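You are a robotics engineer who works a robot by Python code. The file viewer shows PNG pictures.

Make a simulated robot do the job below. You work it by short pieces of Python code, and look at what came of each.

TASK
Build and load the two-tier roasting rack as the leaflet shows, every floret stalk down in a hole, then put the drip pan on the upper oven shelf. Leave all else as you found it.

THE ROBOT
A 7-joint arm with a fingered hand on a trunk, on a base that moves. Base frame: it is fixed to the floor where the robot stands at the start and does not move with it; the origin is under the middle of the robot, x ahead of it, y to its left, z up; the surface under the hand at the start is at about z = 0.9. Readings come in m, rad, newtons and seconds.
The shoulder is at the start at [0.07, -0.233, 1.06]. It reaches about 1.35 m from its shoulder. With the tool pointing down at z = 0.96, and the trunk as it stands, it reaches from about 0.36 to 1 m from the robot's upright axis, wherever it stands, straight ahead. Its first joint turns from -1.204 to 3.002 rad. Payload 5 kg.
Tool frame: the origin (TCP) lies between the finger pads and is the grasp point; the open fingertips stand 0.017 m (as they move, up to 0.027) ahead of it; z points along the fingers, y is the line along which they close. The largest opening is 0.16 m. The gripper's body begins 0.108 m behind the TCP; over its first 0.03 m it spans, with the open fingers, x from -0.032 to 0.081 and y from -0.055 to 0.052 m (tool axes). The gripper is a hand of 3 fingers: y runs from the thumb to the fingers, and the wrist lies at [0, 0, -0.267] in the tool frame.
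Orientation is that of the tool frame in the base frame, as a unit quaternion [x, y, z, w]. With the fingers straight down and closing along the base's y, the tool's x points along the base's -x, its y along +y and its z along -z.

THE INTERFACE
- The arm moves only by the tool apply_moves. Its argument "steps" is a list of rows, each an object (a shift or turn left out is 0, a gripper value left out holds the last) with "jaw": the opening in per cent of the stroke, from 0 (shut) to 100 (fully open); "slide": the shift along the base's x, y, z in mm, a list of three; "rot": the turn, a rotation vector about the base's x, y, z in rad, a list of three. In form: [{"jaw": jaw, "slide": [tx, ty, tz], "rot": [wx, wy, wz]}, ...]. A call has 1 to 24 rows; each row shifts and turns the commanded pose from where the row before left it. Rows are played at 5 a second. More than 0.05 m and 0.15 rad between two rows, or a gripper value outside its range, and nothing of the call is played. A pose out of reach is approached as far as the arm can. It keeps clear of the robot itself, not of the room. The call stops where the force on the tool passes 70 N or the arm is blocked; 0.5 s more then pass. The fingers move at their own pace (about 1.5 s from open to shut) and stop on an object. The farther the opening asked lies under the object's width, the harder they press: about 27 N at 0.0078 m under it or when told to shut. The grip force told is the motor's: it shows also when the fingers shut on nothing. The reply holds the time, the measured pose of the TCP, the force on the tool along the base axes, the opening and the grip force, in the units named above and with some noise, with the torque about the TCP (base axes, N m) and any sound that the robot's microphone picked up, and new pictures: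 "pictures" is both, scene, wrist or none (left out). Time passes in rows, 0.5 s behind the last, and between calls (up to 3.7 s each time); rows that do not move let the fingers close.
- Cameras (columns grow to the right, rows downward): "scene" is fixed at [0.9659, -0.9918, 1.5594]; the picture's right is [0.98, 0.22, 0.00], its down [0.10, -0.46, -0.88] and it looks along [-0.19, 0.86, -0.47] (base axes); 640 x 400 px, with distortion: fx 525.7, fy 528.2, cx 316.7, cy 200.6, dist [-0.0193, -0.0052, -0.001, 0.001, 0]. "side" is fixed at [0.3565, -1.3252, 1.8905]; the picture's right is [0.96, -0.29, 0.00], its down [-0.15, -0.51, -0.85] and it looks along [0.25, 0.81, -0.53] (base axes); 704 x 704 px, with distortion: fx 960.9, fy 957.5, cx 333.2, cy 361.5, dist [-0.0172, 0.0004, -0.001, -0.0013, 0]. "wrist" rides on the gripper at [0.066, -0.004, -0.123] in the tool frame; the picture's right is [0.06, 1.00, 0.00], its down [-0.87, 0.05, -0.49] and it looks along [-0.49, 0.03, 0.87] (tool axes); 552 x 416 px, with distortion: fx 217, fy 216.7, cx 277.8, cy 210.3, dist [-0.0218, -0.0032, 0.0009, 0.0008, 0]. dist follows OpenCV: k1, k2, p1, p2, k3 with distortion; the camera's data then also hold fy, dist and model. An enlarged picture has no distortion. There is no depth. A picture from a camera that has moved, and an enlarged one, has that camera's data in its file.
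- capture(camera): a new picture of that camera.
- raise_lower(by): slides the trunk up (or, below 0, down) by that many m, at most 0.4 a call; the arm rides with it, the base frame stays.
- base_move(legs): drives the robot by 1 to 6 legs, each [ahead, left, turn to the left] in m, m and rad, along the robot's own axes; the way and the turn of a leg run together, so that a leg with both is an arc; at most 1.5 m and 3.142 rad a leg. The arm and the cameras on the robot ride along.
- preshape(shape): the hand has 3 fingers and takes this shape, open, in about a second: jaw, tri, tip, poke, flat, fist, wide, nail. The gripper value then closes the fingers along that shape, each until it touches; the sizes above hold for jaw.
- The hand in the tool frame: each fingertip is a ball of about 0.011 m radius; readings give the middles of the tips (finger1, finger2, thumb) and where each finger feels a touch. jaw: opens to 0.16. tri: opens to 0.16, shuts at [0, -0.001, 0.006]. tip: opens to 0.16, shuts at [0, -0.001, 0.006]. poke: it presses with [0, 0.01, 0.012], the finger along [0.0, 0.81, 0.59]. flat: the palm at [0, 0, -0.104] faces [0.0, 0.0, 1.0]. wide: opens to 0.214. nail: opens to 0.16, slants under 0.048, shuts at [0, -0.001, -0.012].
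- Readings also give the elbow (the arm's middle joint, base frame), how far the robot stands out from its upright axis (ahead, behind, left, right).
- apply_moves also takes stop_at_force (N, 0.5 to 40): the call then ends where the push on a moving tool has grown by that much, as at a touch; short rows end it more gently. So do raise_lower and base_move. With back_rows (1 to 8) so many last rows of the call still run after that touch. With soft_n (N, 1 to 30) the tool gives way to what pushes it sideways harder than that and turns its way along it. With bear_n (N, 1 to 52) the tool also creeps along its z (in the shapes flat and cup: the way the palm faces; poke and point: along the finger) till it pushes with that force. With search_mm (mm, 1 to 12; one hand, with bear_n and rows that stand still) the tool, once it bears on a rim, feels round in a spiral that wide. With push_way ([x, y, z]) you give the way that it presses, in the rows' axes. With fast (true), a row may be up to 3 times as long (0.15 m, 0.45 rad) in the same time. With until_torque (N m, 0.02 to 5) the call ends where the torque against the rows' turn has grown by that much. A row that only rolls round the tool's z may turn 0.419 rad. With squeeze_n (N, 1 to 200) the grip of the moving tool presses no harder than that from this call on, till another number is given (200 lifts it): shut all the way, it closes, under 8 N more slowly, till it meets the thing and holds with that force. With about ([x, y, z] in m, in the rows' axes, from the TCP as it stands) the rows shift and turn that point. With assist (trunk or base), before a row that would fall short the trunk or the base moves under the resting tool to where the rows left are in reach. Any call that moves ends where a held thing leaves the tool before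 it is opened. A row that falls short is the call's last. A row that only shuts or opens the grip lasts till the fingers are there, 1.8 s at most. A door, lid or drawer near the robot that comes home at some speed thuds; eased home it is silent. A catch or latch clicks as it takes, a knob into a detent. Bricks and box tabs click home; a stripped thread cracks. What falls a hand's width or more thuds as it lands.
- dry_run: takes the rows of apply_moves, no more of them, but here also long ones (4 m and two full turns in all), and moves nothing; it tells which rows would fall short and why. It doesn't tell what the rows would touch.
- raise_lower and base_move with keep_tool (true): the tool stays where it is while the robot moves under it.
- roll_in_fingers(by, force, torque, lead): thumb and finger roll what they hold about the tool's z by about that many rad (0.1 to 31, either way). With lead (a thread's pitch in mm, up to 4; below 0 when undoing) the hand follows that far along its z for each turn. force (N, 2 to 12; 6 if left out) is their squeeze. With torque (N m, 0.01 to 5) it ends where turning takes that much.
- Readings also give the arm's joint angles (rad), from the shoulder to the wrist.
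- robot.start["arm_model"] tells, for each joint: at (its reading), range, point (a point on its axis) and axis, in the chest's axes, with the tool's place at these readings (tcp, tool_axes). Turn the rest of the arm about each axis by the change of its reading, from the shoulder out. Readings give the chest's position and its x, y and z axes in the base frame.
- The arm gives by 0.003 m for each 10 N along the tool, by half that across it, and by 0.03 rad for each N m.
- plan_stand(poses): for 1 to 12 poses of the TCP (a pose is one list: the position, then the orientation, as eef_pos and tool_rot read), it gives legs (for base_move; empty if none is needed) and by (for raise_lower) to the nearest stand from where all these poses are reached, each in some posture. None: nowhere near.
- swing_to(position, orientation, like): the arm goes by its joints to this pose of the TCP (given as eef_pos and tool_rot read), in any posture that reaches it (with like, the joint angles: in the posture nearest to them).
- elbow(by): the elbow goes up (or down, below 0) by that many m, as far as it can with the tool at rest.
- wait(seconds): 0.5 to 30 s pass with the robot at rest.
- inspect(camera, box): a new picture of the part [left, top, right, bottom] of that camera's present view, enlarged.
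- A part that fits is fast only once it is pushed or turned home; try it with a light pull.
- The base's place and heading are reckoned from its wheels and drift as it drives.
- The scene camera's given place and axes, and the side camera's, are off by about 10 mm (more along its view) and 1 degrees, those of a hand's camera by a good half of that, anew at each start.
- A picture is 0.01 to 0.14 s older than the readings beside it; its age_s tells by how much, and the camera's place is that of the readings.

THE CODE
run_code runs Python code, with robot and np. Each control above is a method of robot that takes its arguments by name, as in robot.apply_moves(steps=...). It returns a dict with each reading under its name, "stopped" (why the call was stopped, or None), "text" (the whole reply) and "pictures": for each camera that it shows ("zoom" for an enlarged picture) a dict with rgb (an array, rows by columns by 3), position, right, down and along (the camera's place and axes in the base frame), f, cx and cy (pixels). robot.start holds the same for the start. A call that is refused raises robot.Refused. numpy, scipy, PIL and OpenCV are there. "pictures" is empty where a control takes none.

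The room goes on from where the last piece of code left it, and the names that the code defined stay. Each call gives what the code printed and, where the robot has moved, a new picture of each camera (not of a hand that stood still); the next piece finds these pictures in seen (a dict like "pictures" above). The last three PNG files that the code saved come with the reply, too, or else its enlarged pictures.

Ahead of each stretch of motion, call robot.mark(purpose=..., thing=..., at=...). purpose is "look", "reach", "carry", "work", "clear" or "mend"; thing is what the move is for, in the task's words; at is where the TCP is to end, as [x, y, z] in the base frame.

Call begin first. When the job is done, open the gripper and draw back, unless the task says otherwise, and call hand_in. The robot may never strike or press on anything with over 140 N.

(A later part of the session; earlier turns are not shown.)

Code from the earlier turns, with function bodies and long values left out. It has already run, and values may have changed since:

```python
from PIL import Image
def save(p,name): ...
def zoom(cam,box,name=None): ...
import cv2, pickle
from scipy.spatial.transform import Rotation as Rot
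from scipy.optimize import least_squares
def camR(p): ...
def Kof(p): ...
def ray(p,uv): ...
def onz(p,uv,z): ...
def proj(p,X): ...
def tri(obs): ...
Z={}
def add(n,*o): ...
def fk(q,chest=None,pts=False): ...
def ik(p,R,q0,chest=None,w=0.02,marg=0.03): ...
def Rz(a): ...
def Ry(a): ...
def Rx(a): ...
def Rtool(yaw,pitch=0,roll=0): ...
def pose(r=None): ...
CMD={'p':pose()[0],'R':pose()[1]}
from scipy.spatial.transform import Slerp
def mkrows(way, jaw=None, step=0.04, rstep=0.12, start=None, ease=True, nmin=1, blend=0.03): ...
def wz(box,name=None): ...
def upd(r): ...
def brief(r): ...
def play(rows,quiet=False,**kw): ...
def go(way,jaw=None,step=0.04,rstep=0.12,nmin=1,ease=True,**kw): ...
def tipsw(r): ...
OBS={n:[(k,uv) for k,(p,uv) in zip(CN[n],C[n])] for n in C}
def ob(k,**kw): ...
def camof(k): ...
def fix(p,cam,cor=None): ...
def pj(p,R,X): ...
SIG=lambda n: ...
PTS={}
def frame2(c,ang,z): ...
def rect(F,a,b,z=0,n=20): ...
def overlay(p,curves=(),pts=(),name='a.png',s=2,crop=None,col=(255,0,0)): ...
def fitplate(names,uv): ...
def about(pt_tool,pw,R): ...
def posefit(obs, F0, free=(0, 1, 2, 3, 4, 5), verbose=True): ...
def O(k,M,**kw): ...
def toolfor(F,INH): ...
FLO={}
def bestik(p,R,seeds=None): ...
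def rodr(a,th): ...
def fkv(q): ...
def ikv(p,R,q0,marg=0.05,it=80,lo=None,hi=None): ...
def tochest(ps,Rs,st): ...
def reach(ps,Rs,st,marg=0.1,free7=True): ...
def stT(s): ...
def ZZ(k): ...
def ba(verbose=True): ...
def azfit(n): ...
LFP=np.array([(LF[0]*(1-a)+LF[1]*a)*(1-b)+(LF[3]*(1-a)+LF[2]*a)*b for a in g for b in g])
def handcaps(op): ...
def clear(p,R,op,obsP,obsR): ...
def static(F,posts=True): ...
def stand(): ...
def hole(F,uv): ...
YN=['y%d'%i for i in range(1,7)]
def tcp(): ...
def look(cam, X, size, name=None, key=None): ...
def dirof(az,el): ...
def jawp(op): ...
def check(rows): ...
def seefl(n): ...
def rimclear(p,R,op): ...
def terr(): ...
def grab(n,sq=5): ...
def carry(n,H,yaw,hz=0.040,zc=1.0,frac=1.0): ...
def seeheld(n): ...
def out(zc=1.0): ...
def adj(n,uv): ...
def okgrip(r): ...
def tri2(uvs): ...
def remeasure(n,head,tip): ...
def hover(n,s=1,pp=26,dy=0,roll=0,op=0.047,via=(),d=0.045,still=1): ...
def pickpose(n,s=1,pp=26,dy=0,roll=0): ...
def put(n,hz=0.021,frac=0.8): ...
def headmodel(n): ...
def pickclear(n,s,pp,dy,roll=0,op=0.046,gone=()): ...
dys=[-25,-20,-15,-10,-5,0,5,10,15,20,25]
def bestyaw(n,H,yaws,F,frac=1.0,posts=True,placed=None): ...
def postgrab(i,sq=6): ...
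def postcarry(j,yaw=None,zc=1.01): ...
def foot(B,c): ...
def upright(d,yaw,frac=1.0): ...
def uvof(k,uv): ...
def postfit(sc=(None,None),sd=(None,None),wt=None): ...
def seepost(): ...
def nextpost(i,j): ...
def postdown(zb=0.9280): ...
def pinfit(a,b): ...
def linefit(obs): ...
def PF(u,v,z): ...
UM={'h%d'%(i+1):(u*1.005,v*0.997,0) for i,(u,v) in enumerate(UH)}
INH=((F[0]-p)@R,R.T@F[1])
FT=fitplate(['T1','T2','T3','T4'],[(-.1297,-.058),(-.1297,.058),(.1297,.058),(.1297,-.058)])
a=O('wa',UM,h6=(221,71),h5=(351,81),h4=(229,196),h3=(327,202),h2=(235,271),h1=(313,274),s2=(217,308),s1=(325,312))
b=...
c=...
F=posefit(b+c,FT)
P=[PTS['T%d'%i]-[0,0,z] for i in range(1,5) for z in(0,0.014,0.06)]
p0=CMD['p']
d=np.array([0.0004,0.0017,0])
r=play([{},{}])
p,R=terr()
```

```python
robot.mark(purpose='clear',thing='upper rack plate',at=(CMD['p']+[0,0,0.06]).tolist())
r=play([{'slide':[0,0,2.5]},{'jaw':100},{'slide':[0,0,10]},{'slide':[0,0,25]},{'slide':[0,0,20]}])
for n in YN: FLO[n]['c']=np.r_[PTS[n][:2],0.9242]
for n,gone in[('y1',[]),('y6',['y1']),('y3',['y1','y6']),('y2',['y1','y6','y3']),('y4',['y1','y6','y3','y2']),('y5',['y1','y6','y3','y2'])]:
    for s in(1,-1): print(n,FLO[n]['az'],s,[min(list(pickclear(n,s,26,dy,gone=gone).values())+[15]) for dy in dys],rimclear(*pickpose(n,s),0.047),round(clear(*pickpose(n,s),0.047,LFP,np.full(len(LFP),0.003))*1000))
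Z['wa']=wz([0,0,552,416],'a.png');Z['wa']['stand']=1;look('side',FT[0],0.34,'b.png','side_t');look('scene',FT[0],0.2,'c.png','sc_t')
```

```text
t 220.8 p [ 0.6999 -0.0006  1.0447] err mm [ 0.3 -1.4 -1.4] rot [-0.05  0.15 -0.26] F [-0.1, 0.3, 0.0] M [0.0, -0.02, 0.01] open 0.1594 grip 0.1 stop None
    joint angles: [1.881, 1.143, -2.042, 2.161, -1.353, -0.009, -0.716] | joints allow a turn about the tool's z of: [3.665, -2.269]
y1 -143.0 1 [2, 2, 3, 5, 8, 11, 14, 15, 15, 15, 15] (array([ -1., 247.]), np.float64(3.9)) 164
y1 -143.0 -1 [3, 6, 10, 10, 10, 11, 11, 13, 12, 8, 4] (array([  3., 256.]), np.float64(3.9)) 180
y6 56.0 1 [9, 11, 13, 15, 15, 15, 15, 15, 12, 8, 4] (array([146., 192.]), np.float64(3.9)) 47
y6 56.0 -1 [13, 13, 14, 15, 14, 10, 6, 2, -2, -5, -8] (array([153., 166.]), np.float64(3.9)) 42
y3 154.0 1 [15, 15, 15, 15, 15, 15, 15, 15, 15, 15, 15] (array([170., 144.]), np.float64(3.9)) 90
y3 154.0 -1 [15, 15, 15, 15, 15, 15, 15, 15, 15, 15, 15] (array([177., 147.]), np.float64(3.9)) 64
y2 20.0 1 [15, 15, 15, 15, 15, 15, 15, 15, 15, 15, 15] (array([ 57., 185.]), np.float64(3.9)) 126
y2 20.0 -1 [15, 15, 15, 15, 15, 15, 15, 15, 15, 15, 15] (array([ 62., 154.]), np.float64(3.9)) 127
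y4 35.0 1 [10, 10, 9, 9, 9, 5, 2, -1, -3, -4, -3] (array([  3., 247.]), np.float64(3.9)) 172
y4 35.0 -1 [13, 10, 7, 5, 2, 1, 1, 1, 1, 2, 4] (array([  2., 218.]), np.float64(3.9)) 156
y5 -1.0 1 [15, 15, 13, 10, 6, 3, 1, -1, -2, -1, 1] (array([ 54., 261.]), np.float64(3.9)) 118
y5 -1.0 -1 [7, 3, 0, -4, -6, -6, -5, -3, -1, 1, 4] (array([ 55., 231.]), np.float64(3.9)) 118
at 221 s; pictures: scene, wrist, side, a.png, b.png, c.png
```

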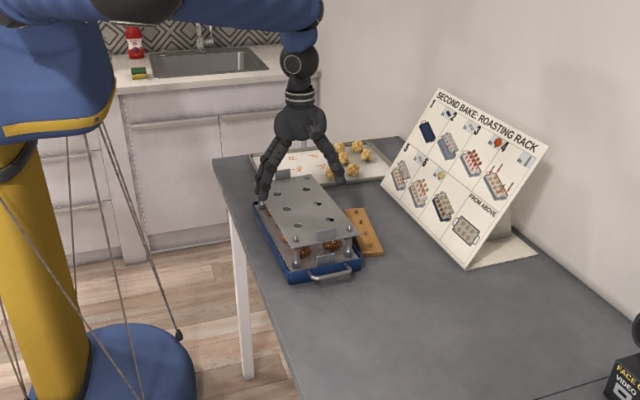

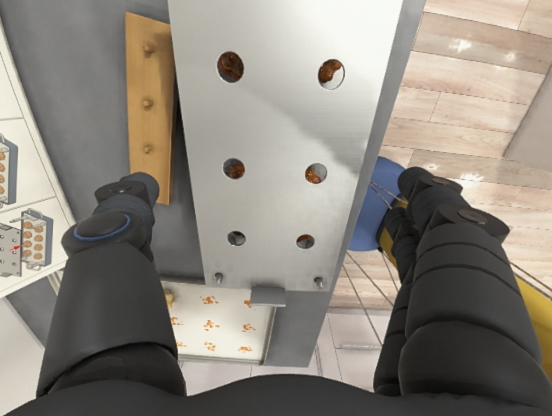

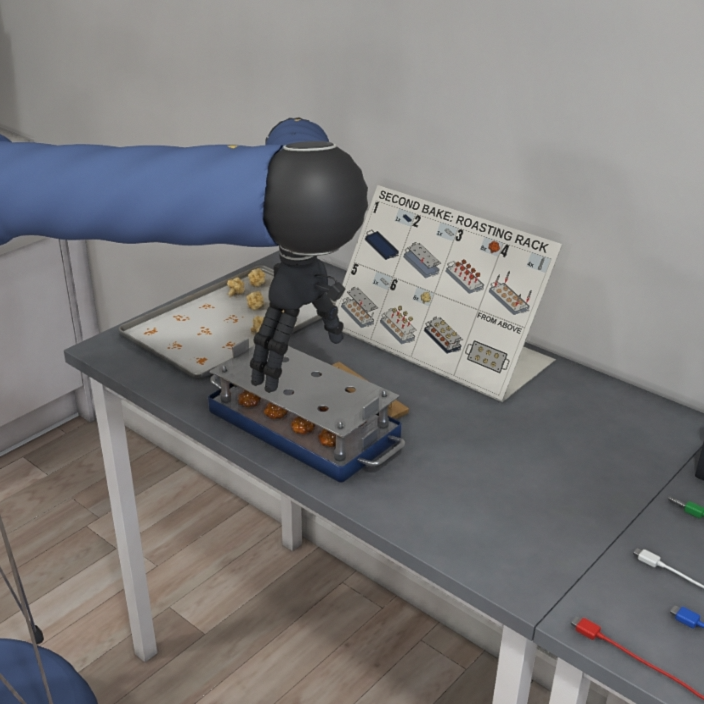

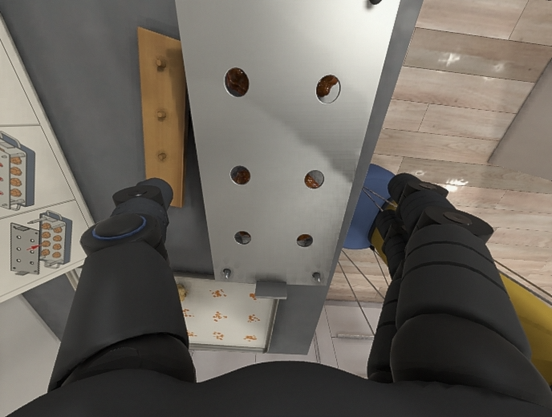

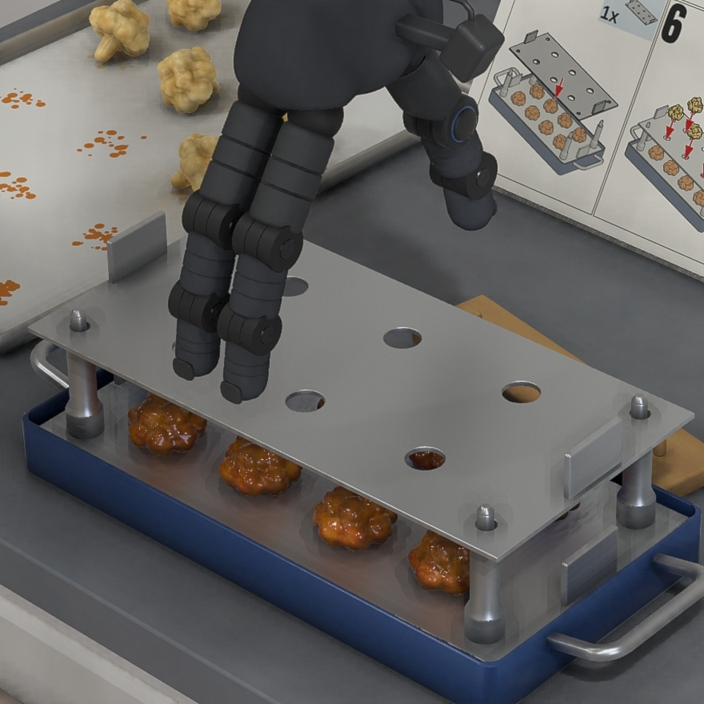

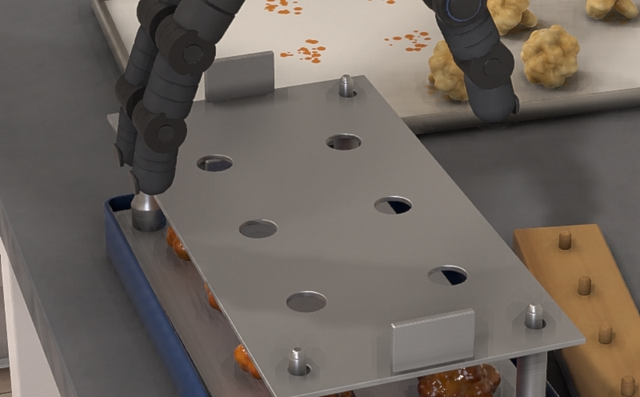

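```python
a=O('wa',UM,h6=(236,82),h5=(328,89),h4=(240,175),h3=(314,179),h2=(242,238),h1=(305,240))
b=O('side_t',UM,h3=(305,401),h4=(402,337),h5=(425,458),h6=(521,391),c1=(27,330),c3=(695,414),c4=(497,559))
c=O('sc_t',UM,h1=(214,162),h2=(343,141),h3=(258,228),h4=(393,205),h5=(306,301),h6=(447,274),c1=(106,115),c2=(363,75),c3=(585,341))
FUP=posefit(a+b+c,FT);FUP=posefit(a+b+c,frame2(FUP[0],-56.4,FUP[0][2]),(0,1,2,5))
def rackobs():
    P=[FUP[0]+np.array([(u,v,-0.003) for u in np.linspace(-.149,.149,31) for v in np.linspace(-.074,.074,16)])@FUP[1].T];Rr=[np.full(31*16,0.003)]
    a,b=static(FUP,False);P.append(a);Rr.append(b)
    d=[g['H']+[0,0,0.008] for m,g in FLO.items() if m[0]=='y' and g.get('done')]
    if d: P.append(np.array(d));Rr.append(np.full(len(d),0.0205))
    return np.vstack(P),np.concatenate(Rr)
def pathclear(rows,op=0.047,held=False):
    oP,oR=rackobs();p,R=CMD['p'].copy(),CMD['R'].copy();o=[]
    for row in rows:
        p=p+np.array(row.get('slide',[0,0,0]))/1000;R=Rot.from_rotvec(row.get('rot',[0,0,0])).as_matrix()@R
        c=clear(p,R,op,oP,oR)
        if held: c=min(c,(np.linalg.norm(oP-(p+R[:,2]*0.016),axis=1)-oR).min()-0.021)
        o.append(round(c*1000))
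    return o
def hover(n,s=1,pp=26,dy=0,roll=0,op=0.047,via=(),d=0.045,still=2):
    p,R=pickpose(n,s,pp,dy,roll);FLO[n].update(s=s,pp=pp,dy=dy,roll=roll,op=op);print(pickclear(n,s,pp,dy,op=op))
    robot.mark(purpose='reach',thing='plain floret',at=p.tolist())
    h=p-R[:,2]*d;h2=h-R[:,2]*0.03;via=list(via);pa,Ra=via[-1] if via else (CMD['p'],CMD['R'])
    mid=(np.r_[(pa*0.4+h2*0.6)[:2],1.06],Slerp([0,1],Rot.from_matrix([Ra,R]))(0.6).as_matrix())
    rows=mkrows(via+[mid,(h2,R),(h,R)],step=0.045,rstep=0.14)
    for row in rows[2:]: row['jaw']=jawp(op)
    pc=pathclear(rows);print(pc)
    if min(pc[2:])<8 or not check(rows): return
    r=play(rows+[{}]*still);seefl(n)
hover('y6',s=-1,dy=-6,via=[(CMD['p']+[0,0.02,0.02],CMD['R'])])
```

```text
c [ 0.7014 -0.0014  0.9916] yaw,pitch,roll [-56.2621   0.0616  -0.0582] res mm max 1.49
c [ 0.7014 -0.0014  0.9916] yaw,pitch,roll [-56.287   0.      0.   ] res mm max 1.56
{'y3': 15}
[52, 56, 54, 46, 42, 37, 49, 62, 83, 103, 101, 88, 75]
t 224.1 p [0.7446 0.3442 0.9729] err mm [ 1.7 -0.3  0.6] rot [-0.36  0.21 -0.04] F [-0.6, 0.9, -0.9] M [0.0, -0.02, 0.01] open 0.0465 grip 0.1 stop None
    mean force: [0.22, 0.16, -0.25] | joint angles: [1.635, 0.705, -1.957, 1.977, -0.915, -0.415, 0.754] | joints allow a turn about the tool's z of: [2.269, -3.84]
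y6 predicted head, tip [[278.0, 210.0], [281.0, 222.0]]
at 224 s; pictures: scene, wrist, side, a.png
```

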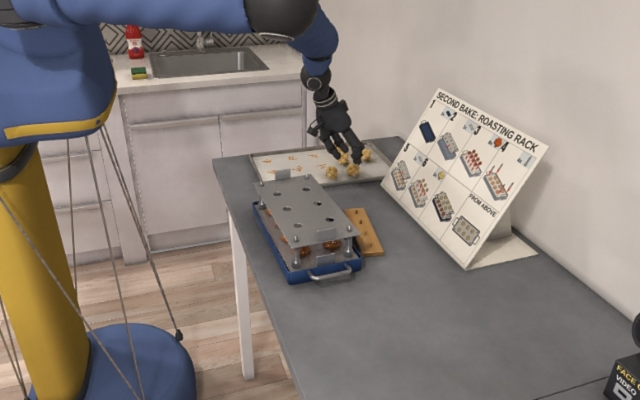

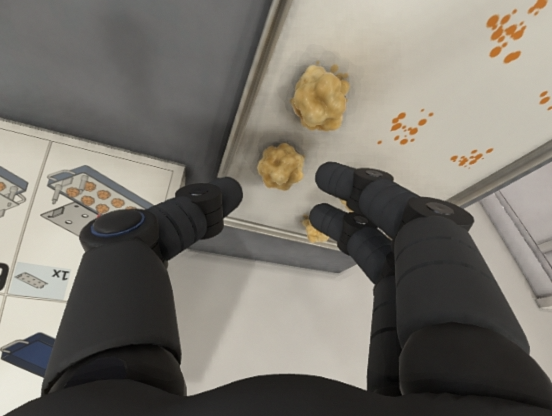

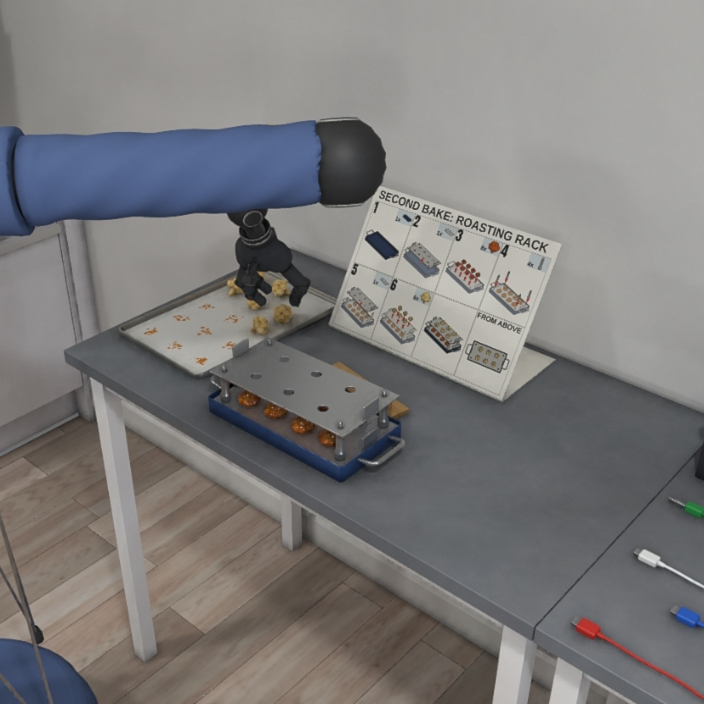

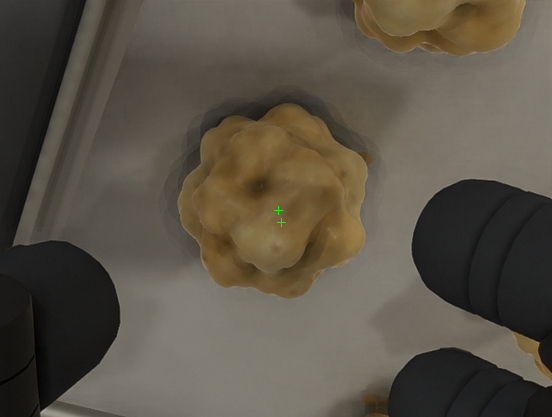

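```python
def carry(n,H,yaw,hz=0.040,zc=1.062,frac=0.95):
    f=FLO[n];R=upright(f['d'],yaw,frac);f['H']=H;f['yaw']=yaw
    tip=f['h']+0.021*f['d'];p=H+[0,0,hz-0.021]-R@tip
    robot.mark(purpose='carry',thing='plain floret',at=(p-[0,0,0.02]).tolist())
    p0,Ra=CMD['p'],CMD['R'];u=p-p0;u[2]=0;L=np.linalg.norm(u);u/=L;sl=Slerp([0,1],Rot.from_matrix([Ra,R]))
    way=[(p0+[0,0,0.03],Ra),(np.r_[(p0+u*0.035)[:2],1.025],sl(0.2).as_matrix()),(np.r_[(p0+u*0.11)[:2],zc],sl(0.45).as_matrix()),(np.r_[(p-u*0.025)[:2],zc],sl(0.95).as_matrix()),(p,R)]
    rows=mkrows(way,step=0.04,rstep=0.13);pc=pathclear(rows,0.03,True);print(pc)
    if min(pc)<4 or not check(rows): return
    r=play(rows);seeheld(n)
UHm=[UM['h%d'%i][:2] for i in range(1,7)]
def step_y(n,uv,hi,yaws=range(20,190,10)):
    adj(n,uv);r=grab(n)
    if okgrip(r): H=hole(FUP,UHm[hi]);carry(n,H,bestyaw(n,H,list(yaws),FUP,0.95,False))
step_y('y6',(274,205),5,range(50,150,10))
```

```text
adj [-0.2 -1.8  0. ]
F [0.1, -0.3, 0.2] None
   tcp err mm [ 1.  -2.  -1.8] deg [-0.19  0.37 -0.03]
t 226.3 p [0.7566 0.3574 0.9327] err mm [ 1.3 -0.5  0.8] rot [-0.34  0.22 -0.14] F [0.7, -0.7, -0.3] M [-0.02, 0.02, 0.04] open 0.0292 grip 5.3 stop None
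    mean force: [-0.04, 0.05, 0.21] | touch: [[0.0085, 0.0191, 0.009], [-0.0084, 0.0194, 0.0051], [0.0003, -0.0152, 0.0079]] | joint angles: [1.56, 0.675, -1.965, 1.899, -0.848, -0.443, 0.686] | joints allow a turn about the tool's z of: [2.443, -3.84]
[[0.0145, 0.0253, 0.0061], [-0.0151, 0.0251, 0.0059], [-0.0008, -0.0252, 0.0044]]
in hand [-0.0007  0.0036  0.0072] [-0.4389  0.0811  0.8949]
{50: 15, 60: 16, 70: 18, 80: 21, 90: 26, 100: 31, 110: 37, 120: 43, 130: 40, 140: 35}
[61, 74, 89, 100, 115, 95, 78, 62, 48, 39, 34, 35, 24, 12]
t 229.7 p [ 0.7779 -0.0432  1.0409] err mm [1.7 0.6 2.2] rot [-0.29  0.15 -0.18] F [-0.1, 0.4, -0.6] M [0.04, -0.03, -0.03] open 0.0291 grip 4.7 stop None
    touch: [[0.0091, 0.019, 0.0089], [-0.0081, 0.0188, 0.0061], [0.0004, -0.0157, 0.0078]] | joint angles: [2.018, 0.756, -2.461, 1.773, -1.396, 0.326, 0.408] | joints allow a turn about the tool's z of: [2.618, -3.316]
   tcp err mm [ 1.1 -0.9  1.3] deg [-0.14  0.14 -0.16]
scene predicted head, tip, hole [[245.0, 142.0], [245.0, 245.0], [238.0, 340.0]]
side predicted head, tip, hole [[723.0, 180.0], [723.0, 242.0], [717.0, 301.0]]
at 230 s; pictures: scene, wrist, side, a.png
```

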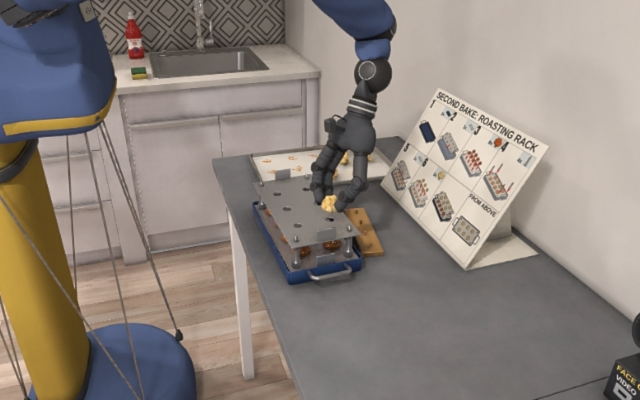

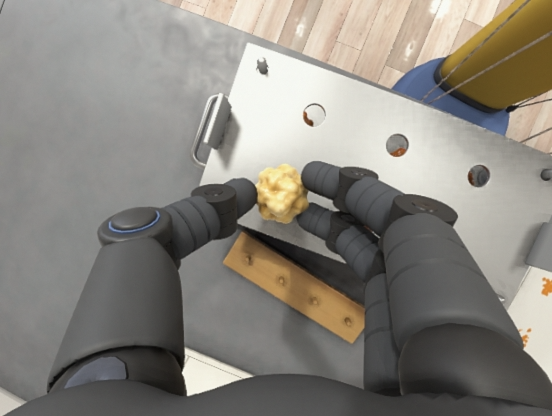

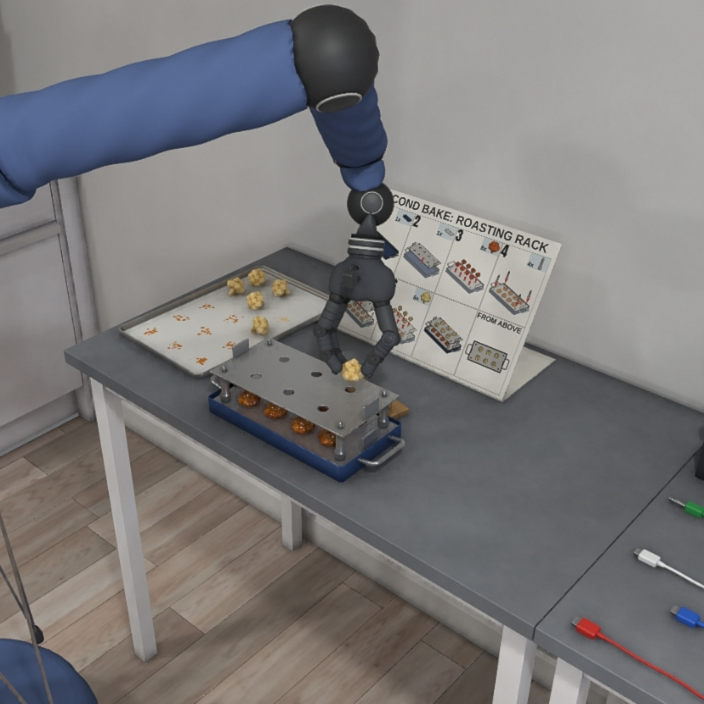

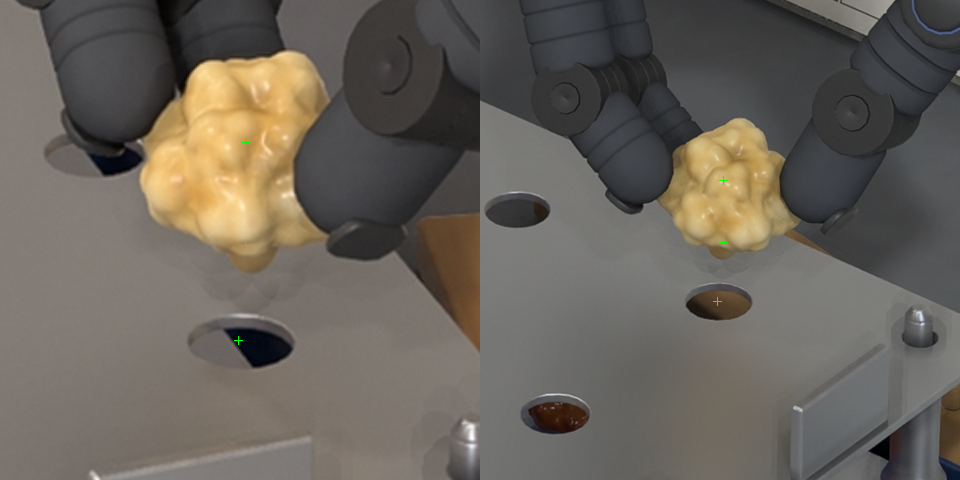

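```python
def finish(n,head,tip,hz=0.021):
    f=FLO[n];f['h'],f['d']=remeasure(n,head,tip);f['H']=f['H']+[0.0005,0,0];put(n,hz);f['done']=True
finish('y6',((248,155),(730,186)),((252,249),(722,245)))
hover('y3',s=-1,via=out(1.065))
look('scene',FLO['y6']['H'],0.08,'b.png')
```

```text
head [ 0.7746 -0.0474  1.0321] vs [ 0.7734 -0.0447  1.0329] tip [ 0.7743 -0.0415  1.0093] len 0.02356770054378386 [0.3 0.3 0.2 0.2]
fit head [ 0.7746 -0.0462  1.0313] dir [-0.0162  0.1616 -0.9867] tilt 9.0 in tool [-0.0011  0.0019  0.0089] [-0.5165  0.1901  0.8349]
move [ -1.6   3.2 -19. ] low 1.5 turn 9.0
F [0.4, -0.1, 0.8] None 0.0291
   tcp err mm [ 1.3 -1.4  1.3] deg [-0.24  0.19 -0.21]
tip in hole frame mm [ 0.1 -0.5 -0.5]
{}
[12, 38, 41, 49, 51, 52, 54, 57, 58, 61, 61, 57, 58, 63, 70, 82, 82, 76]
t 236.8 p [0.7245 0.3173 0.9719] err mm [ 1.1 -3.1 -0.4] rot [ 0.21 -0.31 -0.04] F [-0.2, -0.2, -0.3] M [-0.02, 0.0, 0.03] open 0.047 grip 0.0 stop None
    mean force: [0.13, 0.49, -0.44] | joint angles: [1.733, 0.586, -2.164, 1.607, -0.885, 0.529, -1.161] | joints allow a turn about the tool's z of: [4.363, -1.92]
y3 predicted head, tip [[280.0, 213.0], [277.0, 223.0]]
at 237 s; pictures: scene, wrist, side, a.png, b.png
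```

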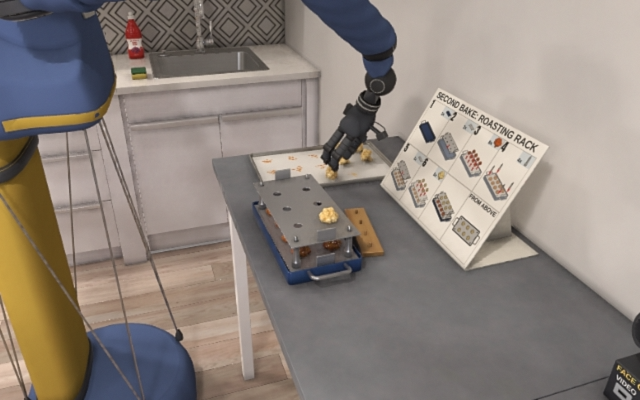

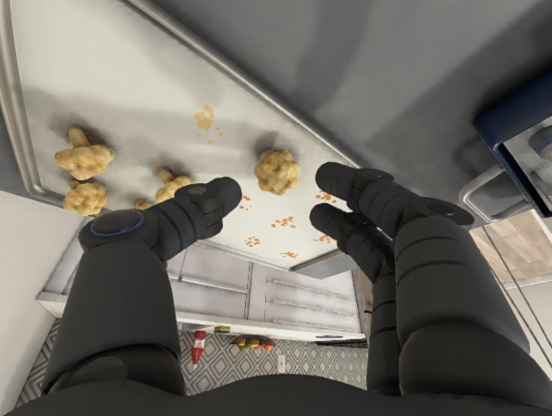

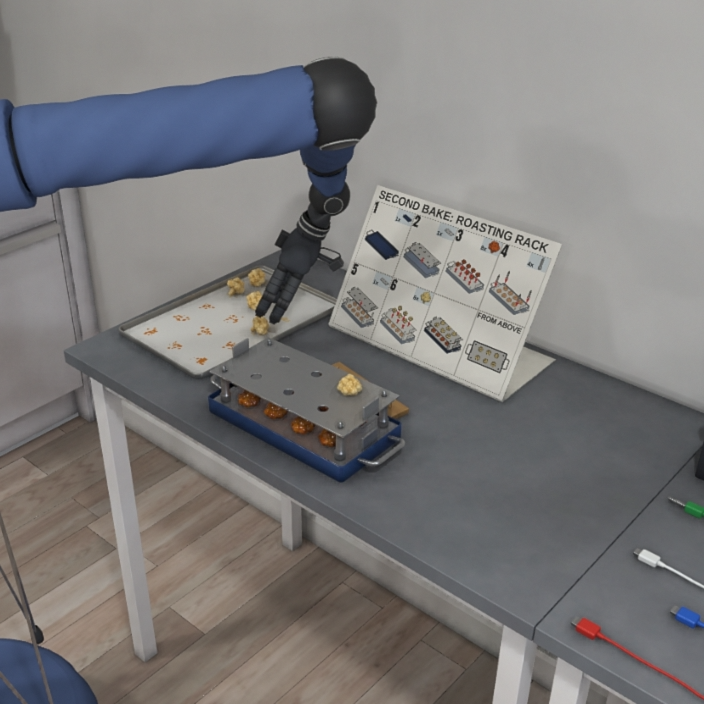

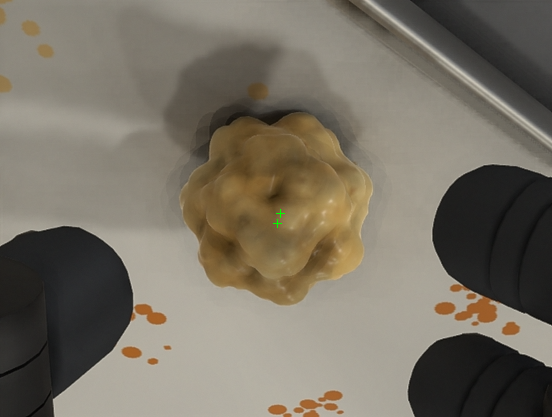

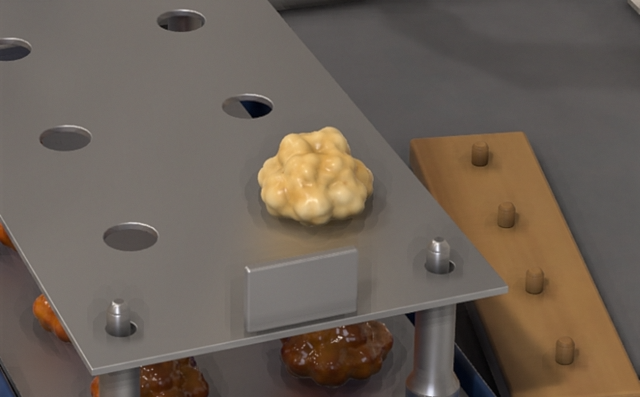

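```python
Z['wk1']=wz([215,225,435,390]);Z['wk1']['stand']=1
Image.fromarray(cv2.resize(Z['wk1']['rgb'][::-1,::-1],None,fx=1.5,fy=1.5,interpolation=cv2.INTER_CUBIC)).save('b.png')
step_y('y3',(277,210),4,range(100,190,10))
```

```text
adj [1.2 0.2 0. ]
F [0.3, -0.9, 0.4] None
   tcp err mm [ 0.9 -2.5 -0.9] deg [-0.01 -0.2  -0.08]
t 239.1 p [0.7063 0.3277 0.9312] err mm [-0.6 -1.5 -0.7] rot [ 0.21 -0.31 -0.04] F [-0.6, 0.1, -0.2] M [-0.04, -0.05, -0.03] open 0.0283 grip 5.0 stop None
    mean force: [0.04, -0.06, 0.22] | touch: [[0.0086, 0.016, 0.0081], [-0.0088, 0.0198, 0.0071], [-0.0003, -0.0174, 0.0094]] | joint angles: [1.676, 0.571, -2.157, 1.607, -0.855, 0.476, -1.148] | joints allow a turn about the tool's z of: [4.363, -1.92]
[[0.0145, 0.0231, 0.006], [-0.0144, 0.0255, 0.007], [-0.0008, -0.0259, 0.005]]
in hand [-0.0015 -0.0001  0.0084] [-0.4413  0.0025  0.8973]
{100: -99, 110: -99, 120: -99, 130: 10, 140: 13, 150: 17, 160: 19, 170: 18, 180: 20}
[73, 88, 85, 73, 63, 47, 34, 34, 34, 34, 34, 33, 25, 13]
t 242.4 p [ 0.7121 -0.0838  1.0382] err mm [ 0.8 -1.4 -1.6] rot [-0.   -0.19  0.1 ] F [0.2, -0.1, 0.2] M [0.01, 0.03, 0.02] open 0.0287 grip 3.6 stop None
    touch: [[0.0095, 0.0163, 0.0073], [-0.0076, 0.0191, 0.0079], [-0.0005, -0.0168, 0.0087]] | joint angles: [2.068, 1.084, -2.405, 2.337, -1.384, -0.468, -0.953] | joints allow a turn about the tool's z of: [3.84, -1.92]
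   tcp err mm [ 0.7 -1.7 -0.6] deg [ 0.04 -0.03  0.07]
scene predicted head, tip, hole [[241.0, 144.0], [240.0, 249.0], [240.0, 336.0]]
side predicted head, tip, hole [[723.0, 182.0], [722.0, 246.0], [718.0, 299.0]]
at 242 s; pictures: scene, wrist, side, b.png, a.png
```

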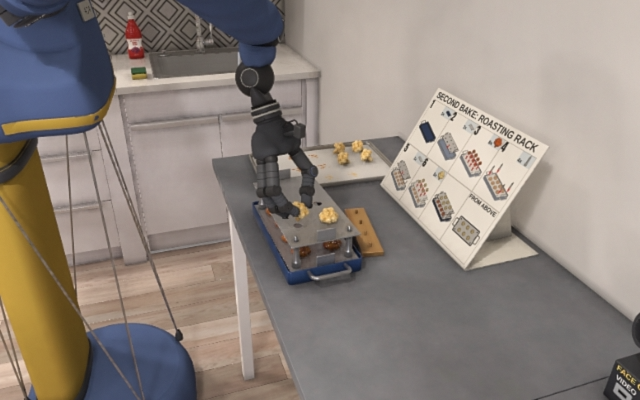

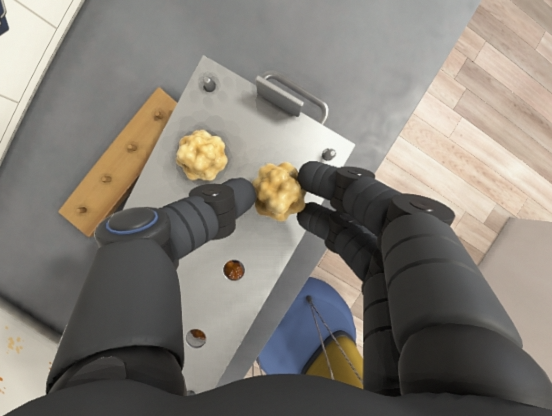

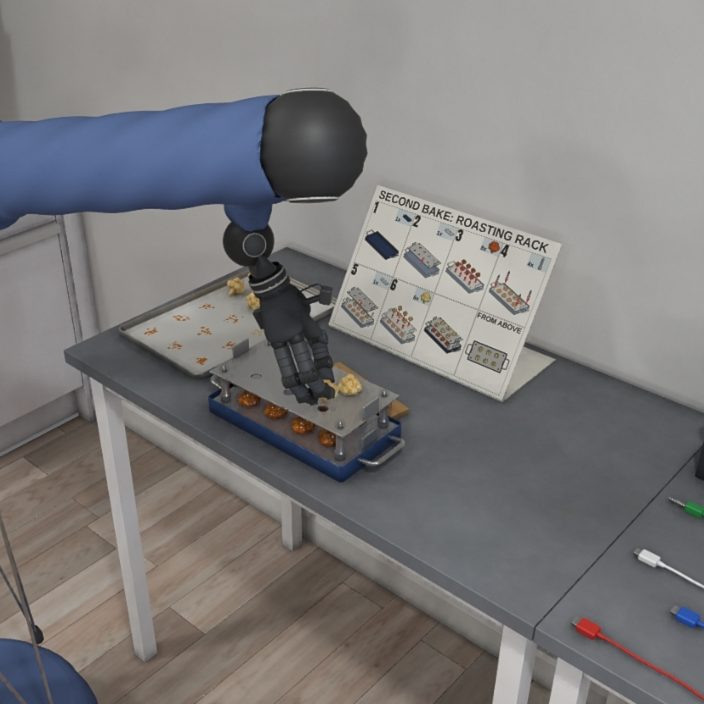

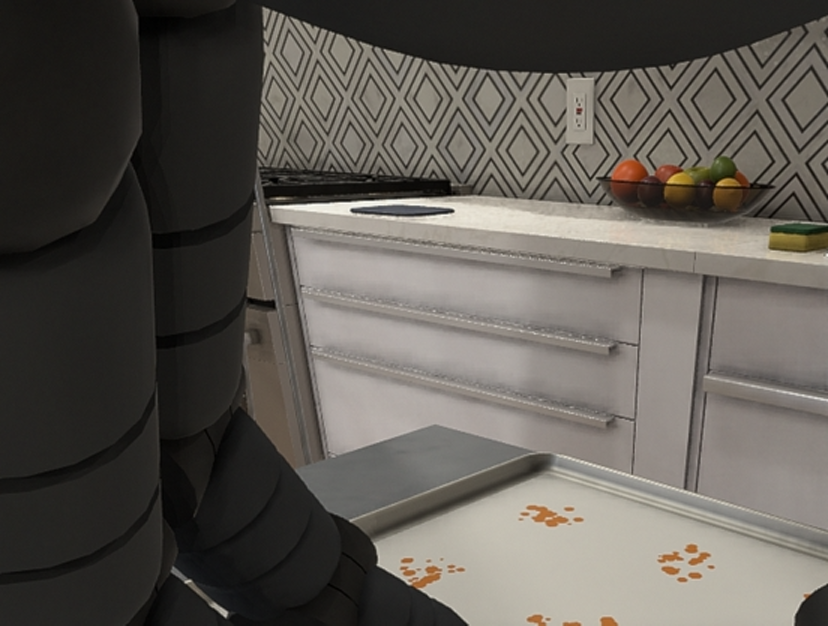

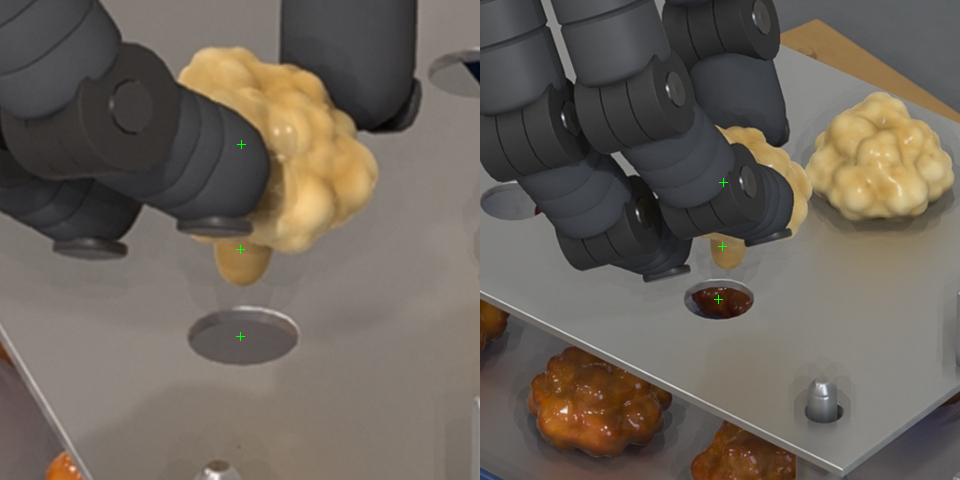

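```python
finish('y3',((266,152),(738,188)),((242,260),(728,253)))
print([pickclear('y5',1,26,dy) for dy in(-20,-15,-10)])
hover('y5',s=1,dy=-13,via=out(1.065))
look('scene',FLO['y3']['H'],0.08,'b.png')
```

```text
head [ 0.7181 -0.0852  1.0292] vs [ 0.7139 -0.0851  1.031 ] tip [ 0.7145 -0.0876  1.0095] len 0.02020923869340898 [0.7 0.7 0.1 0.1]
fit head [ 0.7181 -0.086   1.0299] dir [-0.1673 -0.0284 -0.9855] tilt 10.0 in tool [ 0.0017 -0.0014  0.0111] [-0.5332  0.1113  0.8386]
move [ -5.2   2.7 -18.2] low 3.3 turn 10.0
F [0.4, 0.9, -0.7] None 0.0267
   tcp err mm [ 2.1 -3.1 -0.7] deg [ 0.05  0.09 -0.01]
tip in hole frame mm [ 1.4 -1.4 -0.6]
[{'y2': -5}, {'y2': -2, 'y4': 13}, {'y2': 1, 'y4': 10}]
{'y2': -1, 'y4': 12}
[17, 31, 41, 46, 45, 45, 37, 47, 67, 93, 121, 131, 130, 142, 155, 145]
t 249.3 p [0.7575 0.4809 0.9704] err mm [ 0.5 -0.8 -1.9] rot [ 0.03 -0.2  -0.01] F [-0.3, 0.0, 0.3] M [-0.01, 0.02, 0.01] open 0.0478 grip 0.1 stop None
    mean force: [0.31, -0.08, -0.09] | joint angles: [1.763, 0.079, -2.185, 1.55, -1.236, -0.18, -0.967] | joints allow a turn about the tool's z of: [4.014, -2.094]
y5 predicted head, tip [[279.0, 212.0], [264.0, 147.0]]
at 249 s; pictures: scene, wrist, side, a.png, b.png
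```

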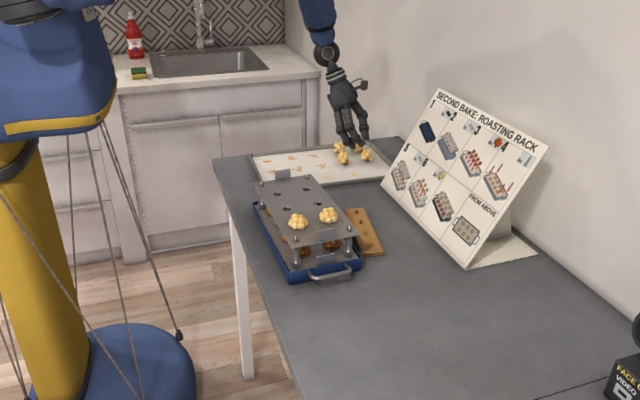

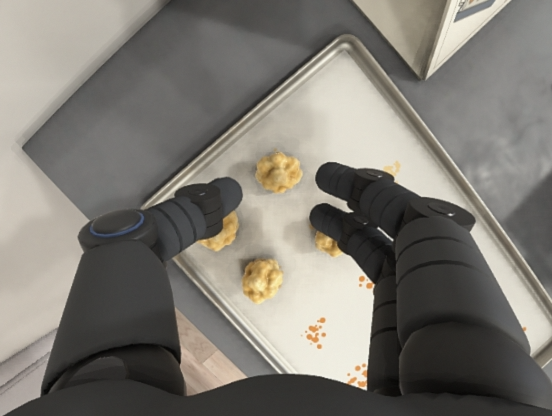

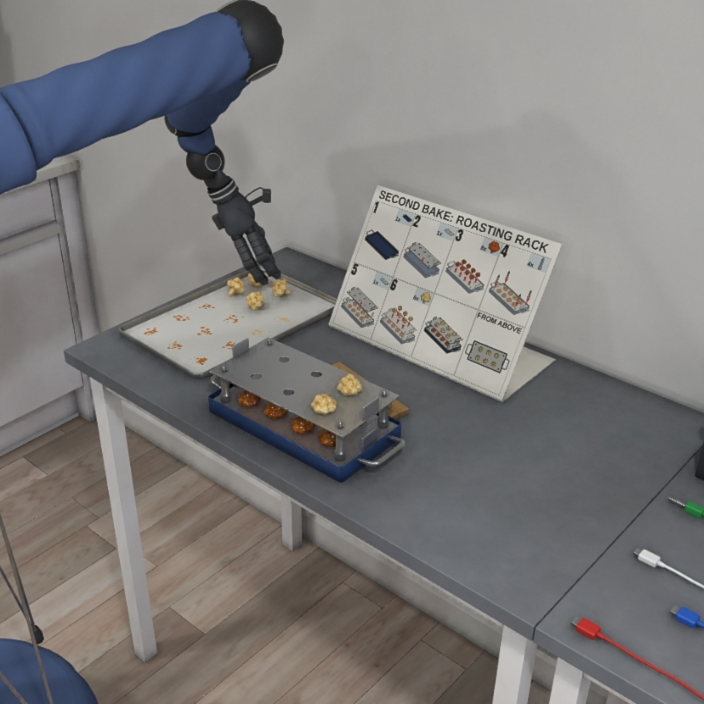

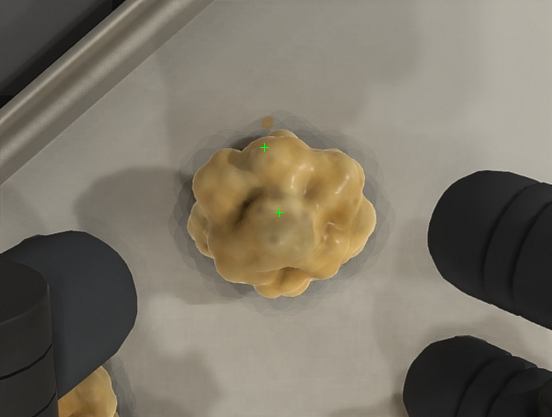

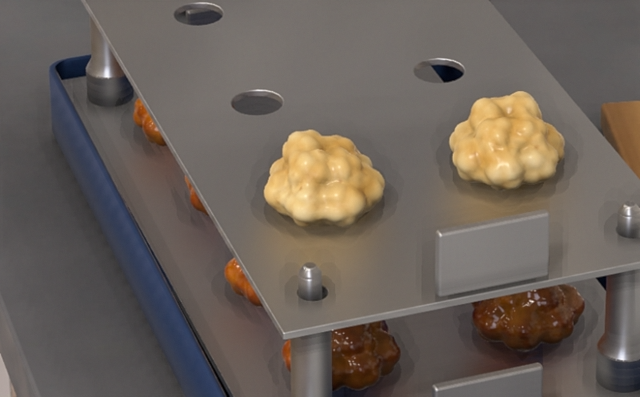

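```python
opts={(pp,dy):min(pickclear('y5',1,pp,dy,op=0.047).values()) for pp in(26,22,18) for dy in(-10,-7,-4,-1)};print(opts)
pp,dy=max(opts,key=lambda k:opts[k]+0.2*k[0]);print(pp,dy);FLO['y5'].update(pp=pp,dy=dy)
step_y('y5',(281,213),3,range(100,190,10))
```

```text
{(26, -10): 1, (26, -7): 4, (26, -4): 5, (26, -1): 3, (22, -10): 3, (22, -7): 5, (22, -4): 6, (22, -1): 4, (18, -10): 4, (18, -7): 7, (18, -4): 7, (18, -1): 5}
18 -7
adj [-0.2 -0.4  0. ]
F [-0.5, -0.4, 0.6] None
   tcp err mm [ 1.7 -1.9  0.6] deg [-0.03 -0.03  0.23]
t 251.7 p [0.7776 0.4742 0.93  ] err mm [ 0.6 -1.9  0.1] rot [ 0.08 -0.12  0.12] F [0.7, -0.3, 0.2] M [-0.01, -0.02, 0.0] open 0.0302 grip 3.1 stop None
    mean force: [-0.17, 0.06, 0.44] | touch: [[0.0098, 0.0165, 0.0044], [-0.0099, 0.0198, 0.0085], [0.001, -0.0156, 0.0074]] | joint angles: [1.716, 0.155, -2.185, 1.496, -1.105, -0.117, -1.197] | joints allow a turn about the tool's z of: [4.363, -1.92]
[[0.0154, 0.0254, 0.0063], [-0.0147, 0.0274, 0.0061], [-0.0003, -0.0265, 0.0049]]
in hand [-0.0022  0.0001  0.0059] [ 0.5535 -0.0928  0.8276]
{100: 31, 110: 34, 120: 28, 130: 25, 140: 23, 150: 17, 160: 10, 170: 4, 180: 2}
[125, 119, 115, 104, 99, 107, 113, 104, 82, 63, 47, 37, 35, 24, 9]
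t 255.1 p [0.7355 0.0153 1.0368] err mm [ 0.2 -1.4  1.4] rot [0.19 0.08 0.  ] F [-0.2, 0.3, -1.1] M [-0.01, 0.01, 0.01] open 0.0282 grip 3.5 stop None
    touch: [[0.0103, 0.0169, 0.0048], [-0.0095, 0.0191, 0.0089], [0.001, -0.0163, 0.0079]] | joint angles: [1.838, 1.04, -2.147, 1.705, -1.288, 0.646, -1.546] | joints allow a turn about the tool's z of: [4.538, -1.571]
   tcp err mm [ 1.2 -4.1  1.6] deg [0.1  0.19 0.11]
scene predicted head, tip, hole [[242.0, 146.0], [244.0, 247.0], [242.0, 333.0]]
side predicted head, tip, hole [[723.0, 183.0], [725.0, 245.0], [718.0, 298.0]]
at 255 s; pictures: scene, wrist, side, a.png
```

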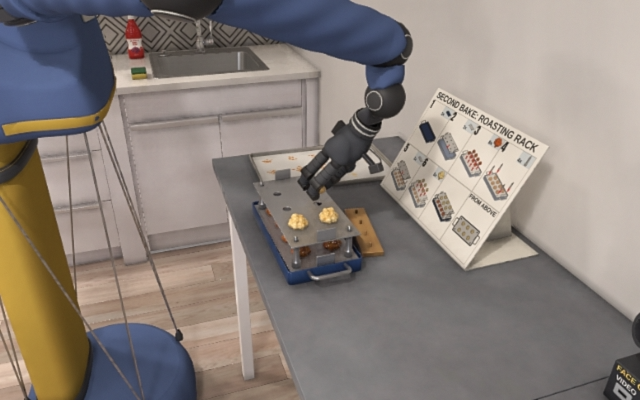

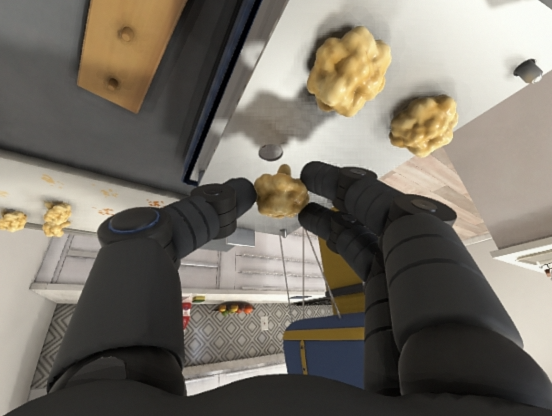

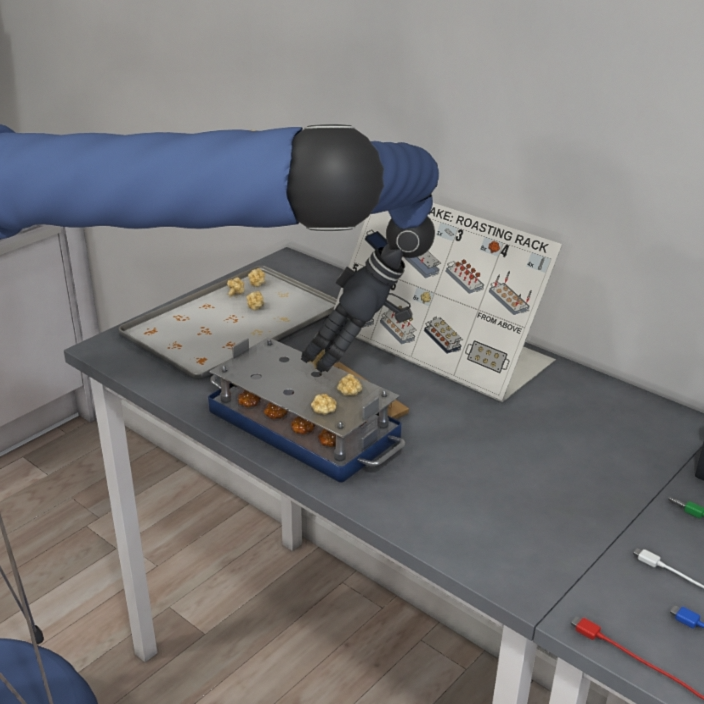

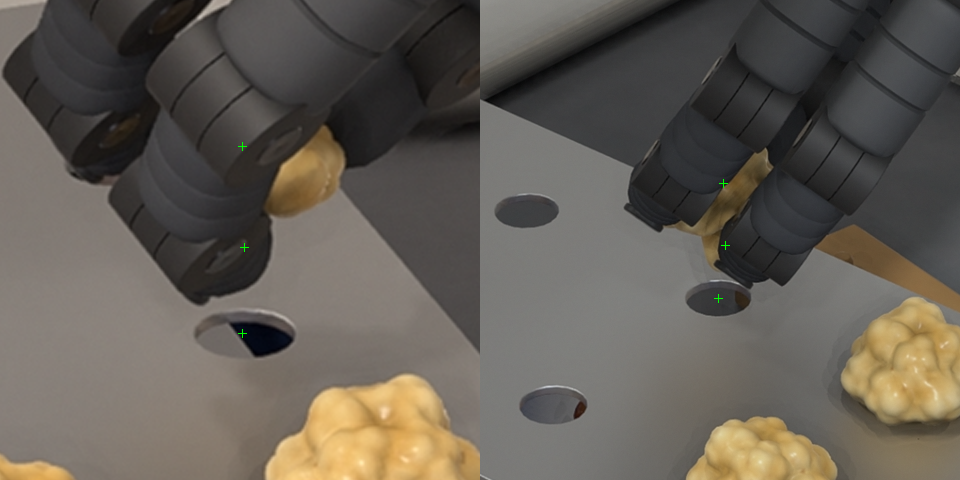

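```python
f=FLO['y5'];p,R=tcp();hc=p+R@f['h'];T=hc+0.0215*R@f['d'];c=look('wrist',T,0.08,key='wf');overlay(c,[],[hc,T,f['H']],name='a.png',s=1);print(proj(c,[hc,T,f['H']]).round(0))
Z['wk2']=wz([432,200,552,330]);Z['wk2']['stand']=1
Image.fromarray(Z['wk2']['rgb'][::-1,::-1]).save('b.png')
```

```text
[[287. 310.]
 [279. 212.]
 [258. 143.]]
at 255 s; pictures: a.png, b.png
```

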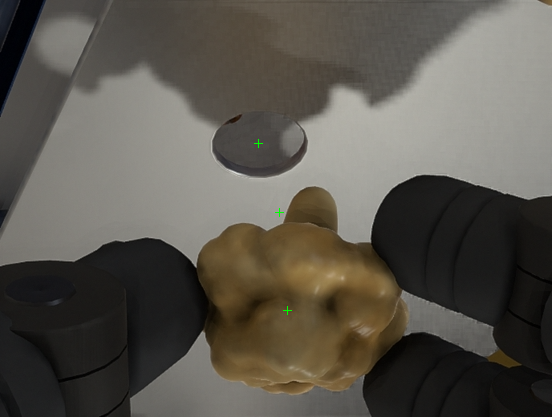

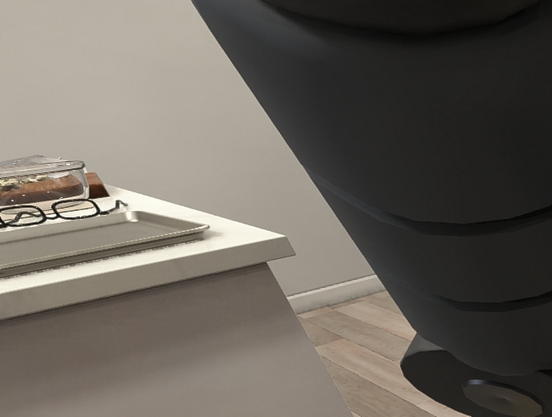

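```python
def remeasure3(n,obs):
    # obs: list of (key,'h'/'t',uv)
    f=FLO[n];p,R=tcp();h0=p+R@f['h'];d0=R@f['d'];cams={k:ZZ(k) for k,_,_ in obs}
    def uv2(k,uv):
        if k=='wf': return np.array(uv,float)
        x0,y0,s=Z[k]['crop'];return (np.array(uv,float)-[480*(k=='side_t'),0]+.5)/s-.5+[x0,y0]
    def fn(x):
        hh=x[:3];d=np.r_[x[3:],-1];d/=np.linalg.norm(d);res=list((hh-h0)/0.003)+list((d-d0)[:2]/0.25)
        for k,w,uv in obs:
            X=hh+(0.0215*d if w=='t' else 0);c=cams[k];res+=list((proj(c,X)[0]-uv2(k,uv))*np.linalg.norm(X-c['position'])/c['f']/0.0008)
        return res
    s=least_squares(fn,np.r_[h0,d0[:2]],x_scale=[.001]*3+[.1,.1]);d=np.r_[s.x[3:],-1];d/=np.linalg.norm(d)
    print('tilt',np.degrees(np.arccos(-d[2])).round(0),'in tool',(s.x[:3]-p)@R,R.T@d,s.fun[5:].round(1));f['h'],f['d']=(s.x[:3]-p)@R,R.T@d
remeasure3('y5',[('wf','h',(301,308)),('wf','t',(313,208)),('side_t','t',(721,251))])
put('y5');FLO['y5']['done']=True
hover('y1',s=1,dy=4,via=out(1.065))
look('scene',FLO['y5']['H'],0.08,'b.png')
```

```text
tilt 9.0 in tool [-0.0015  0.0025  0.0049] [0.5365 0.0717 0.8409] [-0.1  0.2 -0.6  1.2  0.7  1.4]
move [ -0.3   6.7 -18.8] low -0.7 turn 9.0
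F [-0.7, -0.1, -0.2] stopped in row 5: the force on the tool changed by as much as was asked; the commanded pose now lies on the row's line, as far along as the tool got 0.0287
   tcp err mm [ 2.3  0.9 -0.7] deg [-0.11  0.05  0.05]
tip in hole frame mm [-1.1  1.8  0.8]
{'y2': 13}
[12, 25, 24, 42, 55, 52, 60, 75, 99, 98, 91, 89, 95, 108, 127, 149, 170, 169]
t 263.1 p [0.71   0.5241 0.9701] err mm [ 2.3  1.1 -2.2] rot [ 0.17  0.09 -0.08] F [-0.7, -0.8, 0.9] M [0.01, 0.04, -0.04] open 0.0454 grip 0.0 stop None
    mean force: [0.05, 0.16, -0.65] | joint angles: [1.641, -0.175, -2.381, 0.815, -1.395, 0.892, 0.593] | joints allow a turn about the tool's z of: [2.443, -3.665]
y1 predicted head, tip [[277.0, 211.0], [283.0, 146.0]]
at 263 s; pictures: scene, wrist, side, a.png, b.png
```

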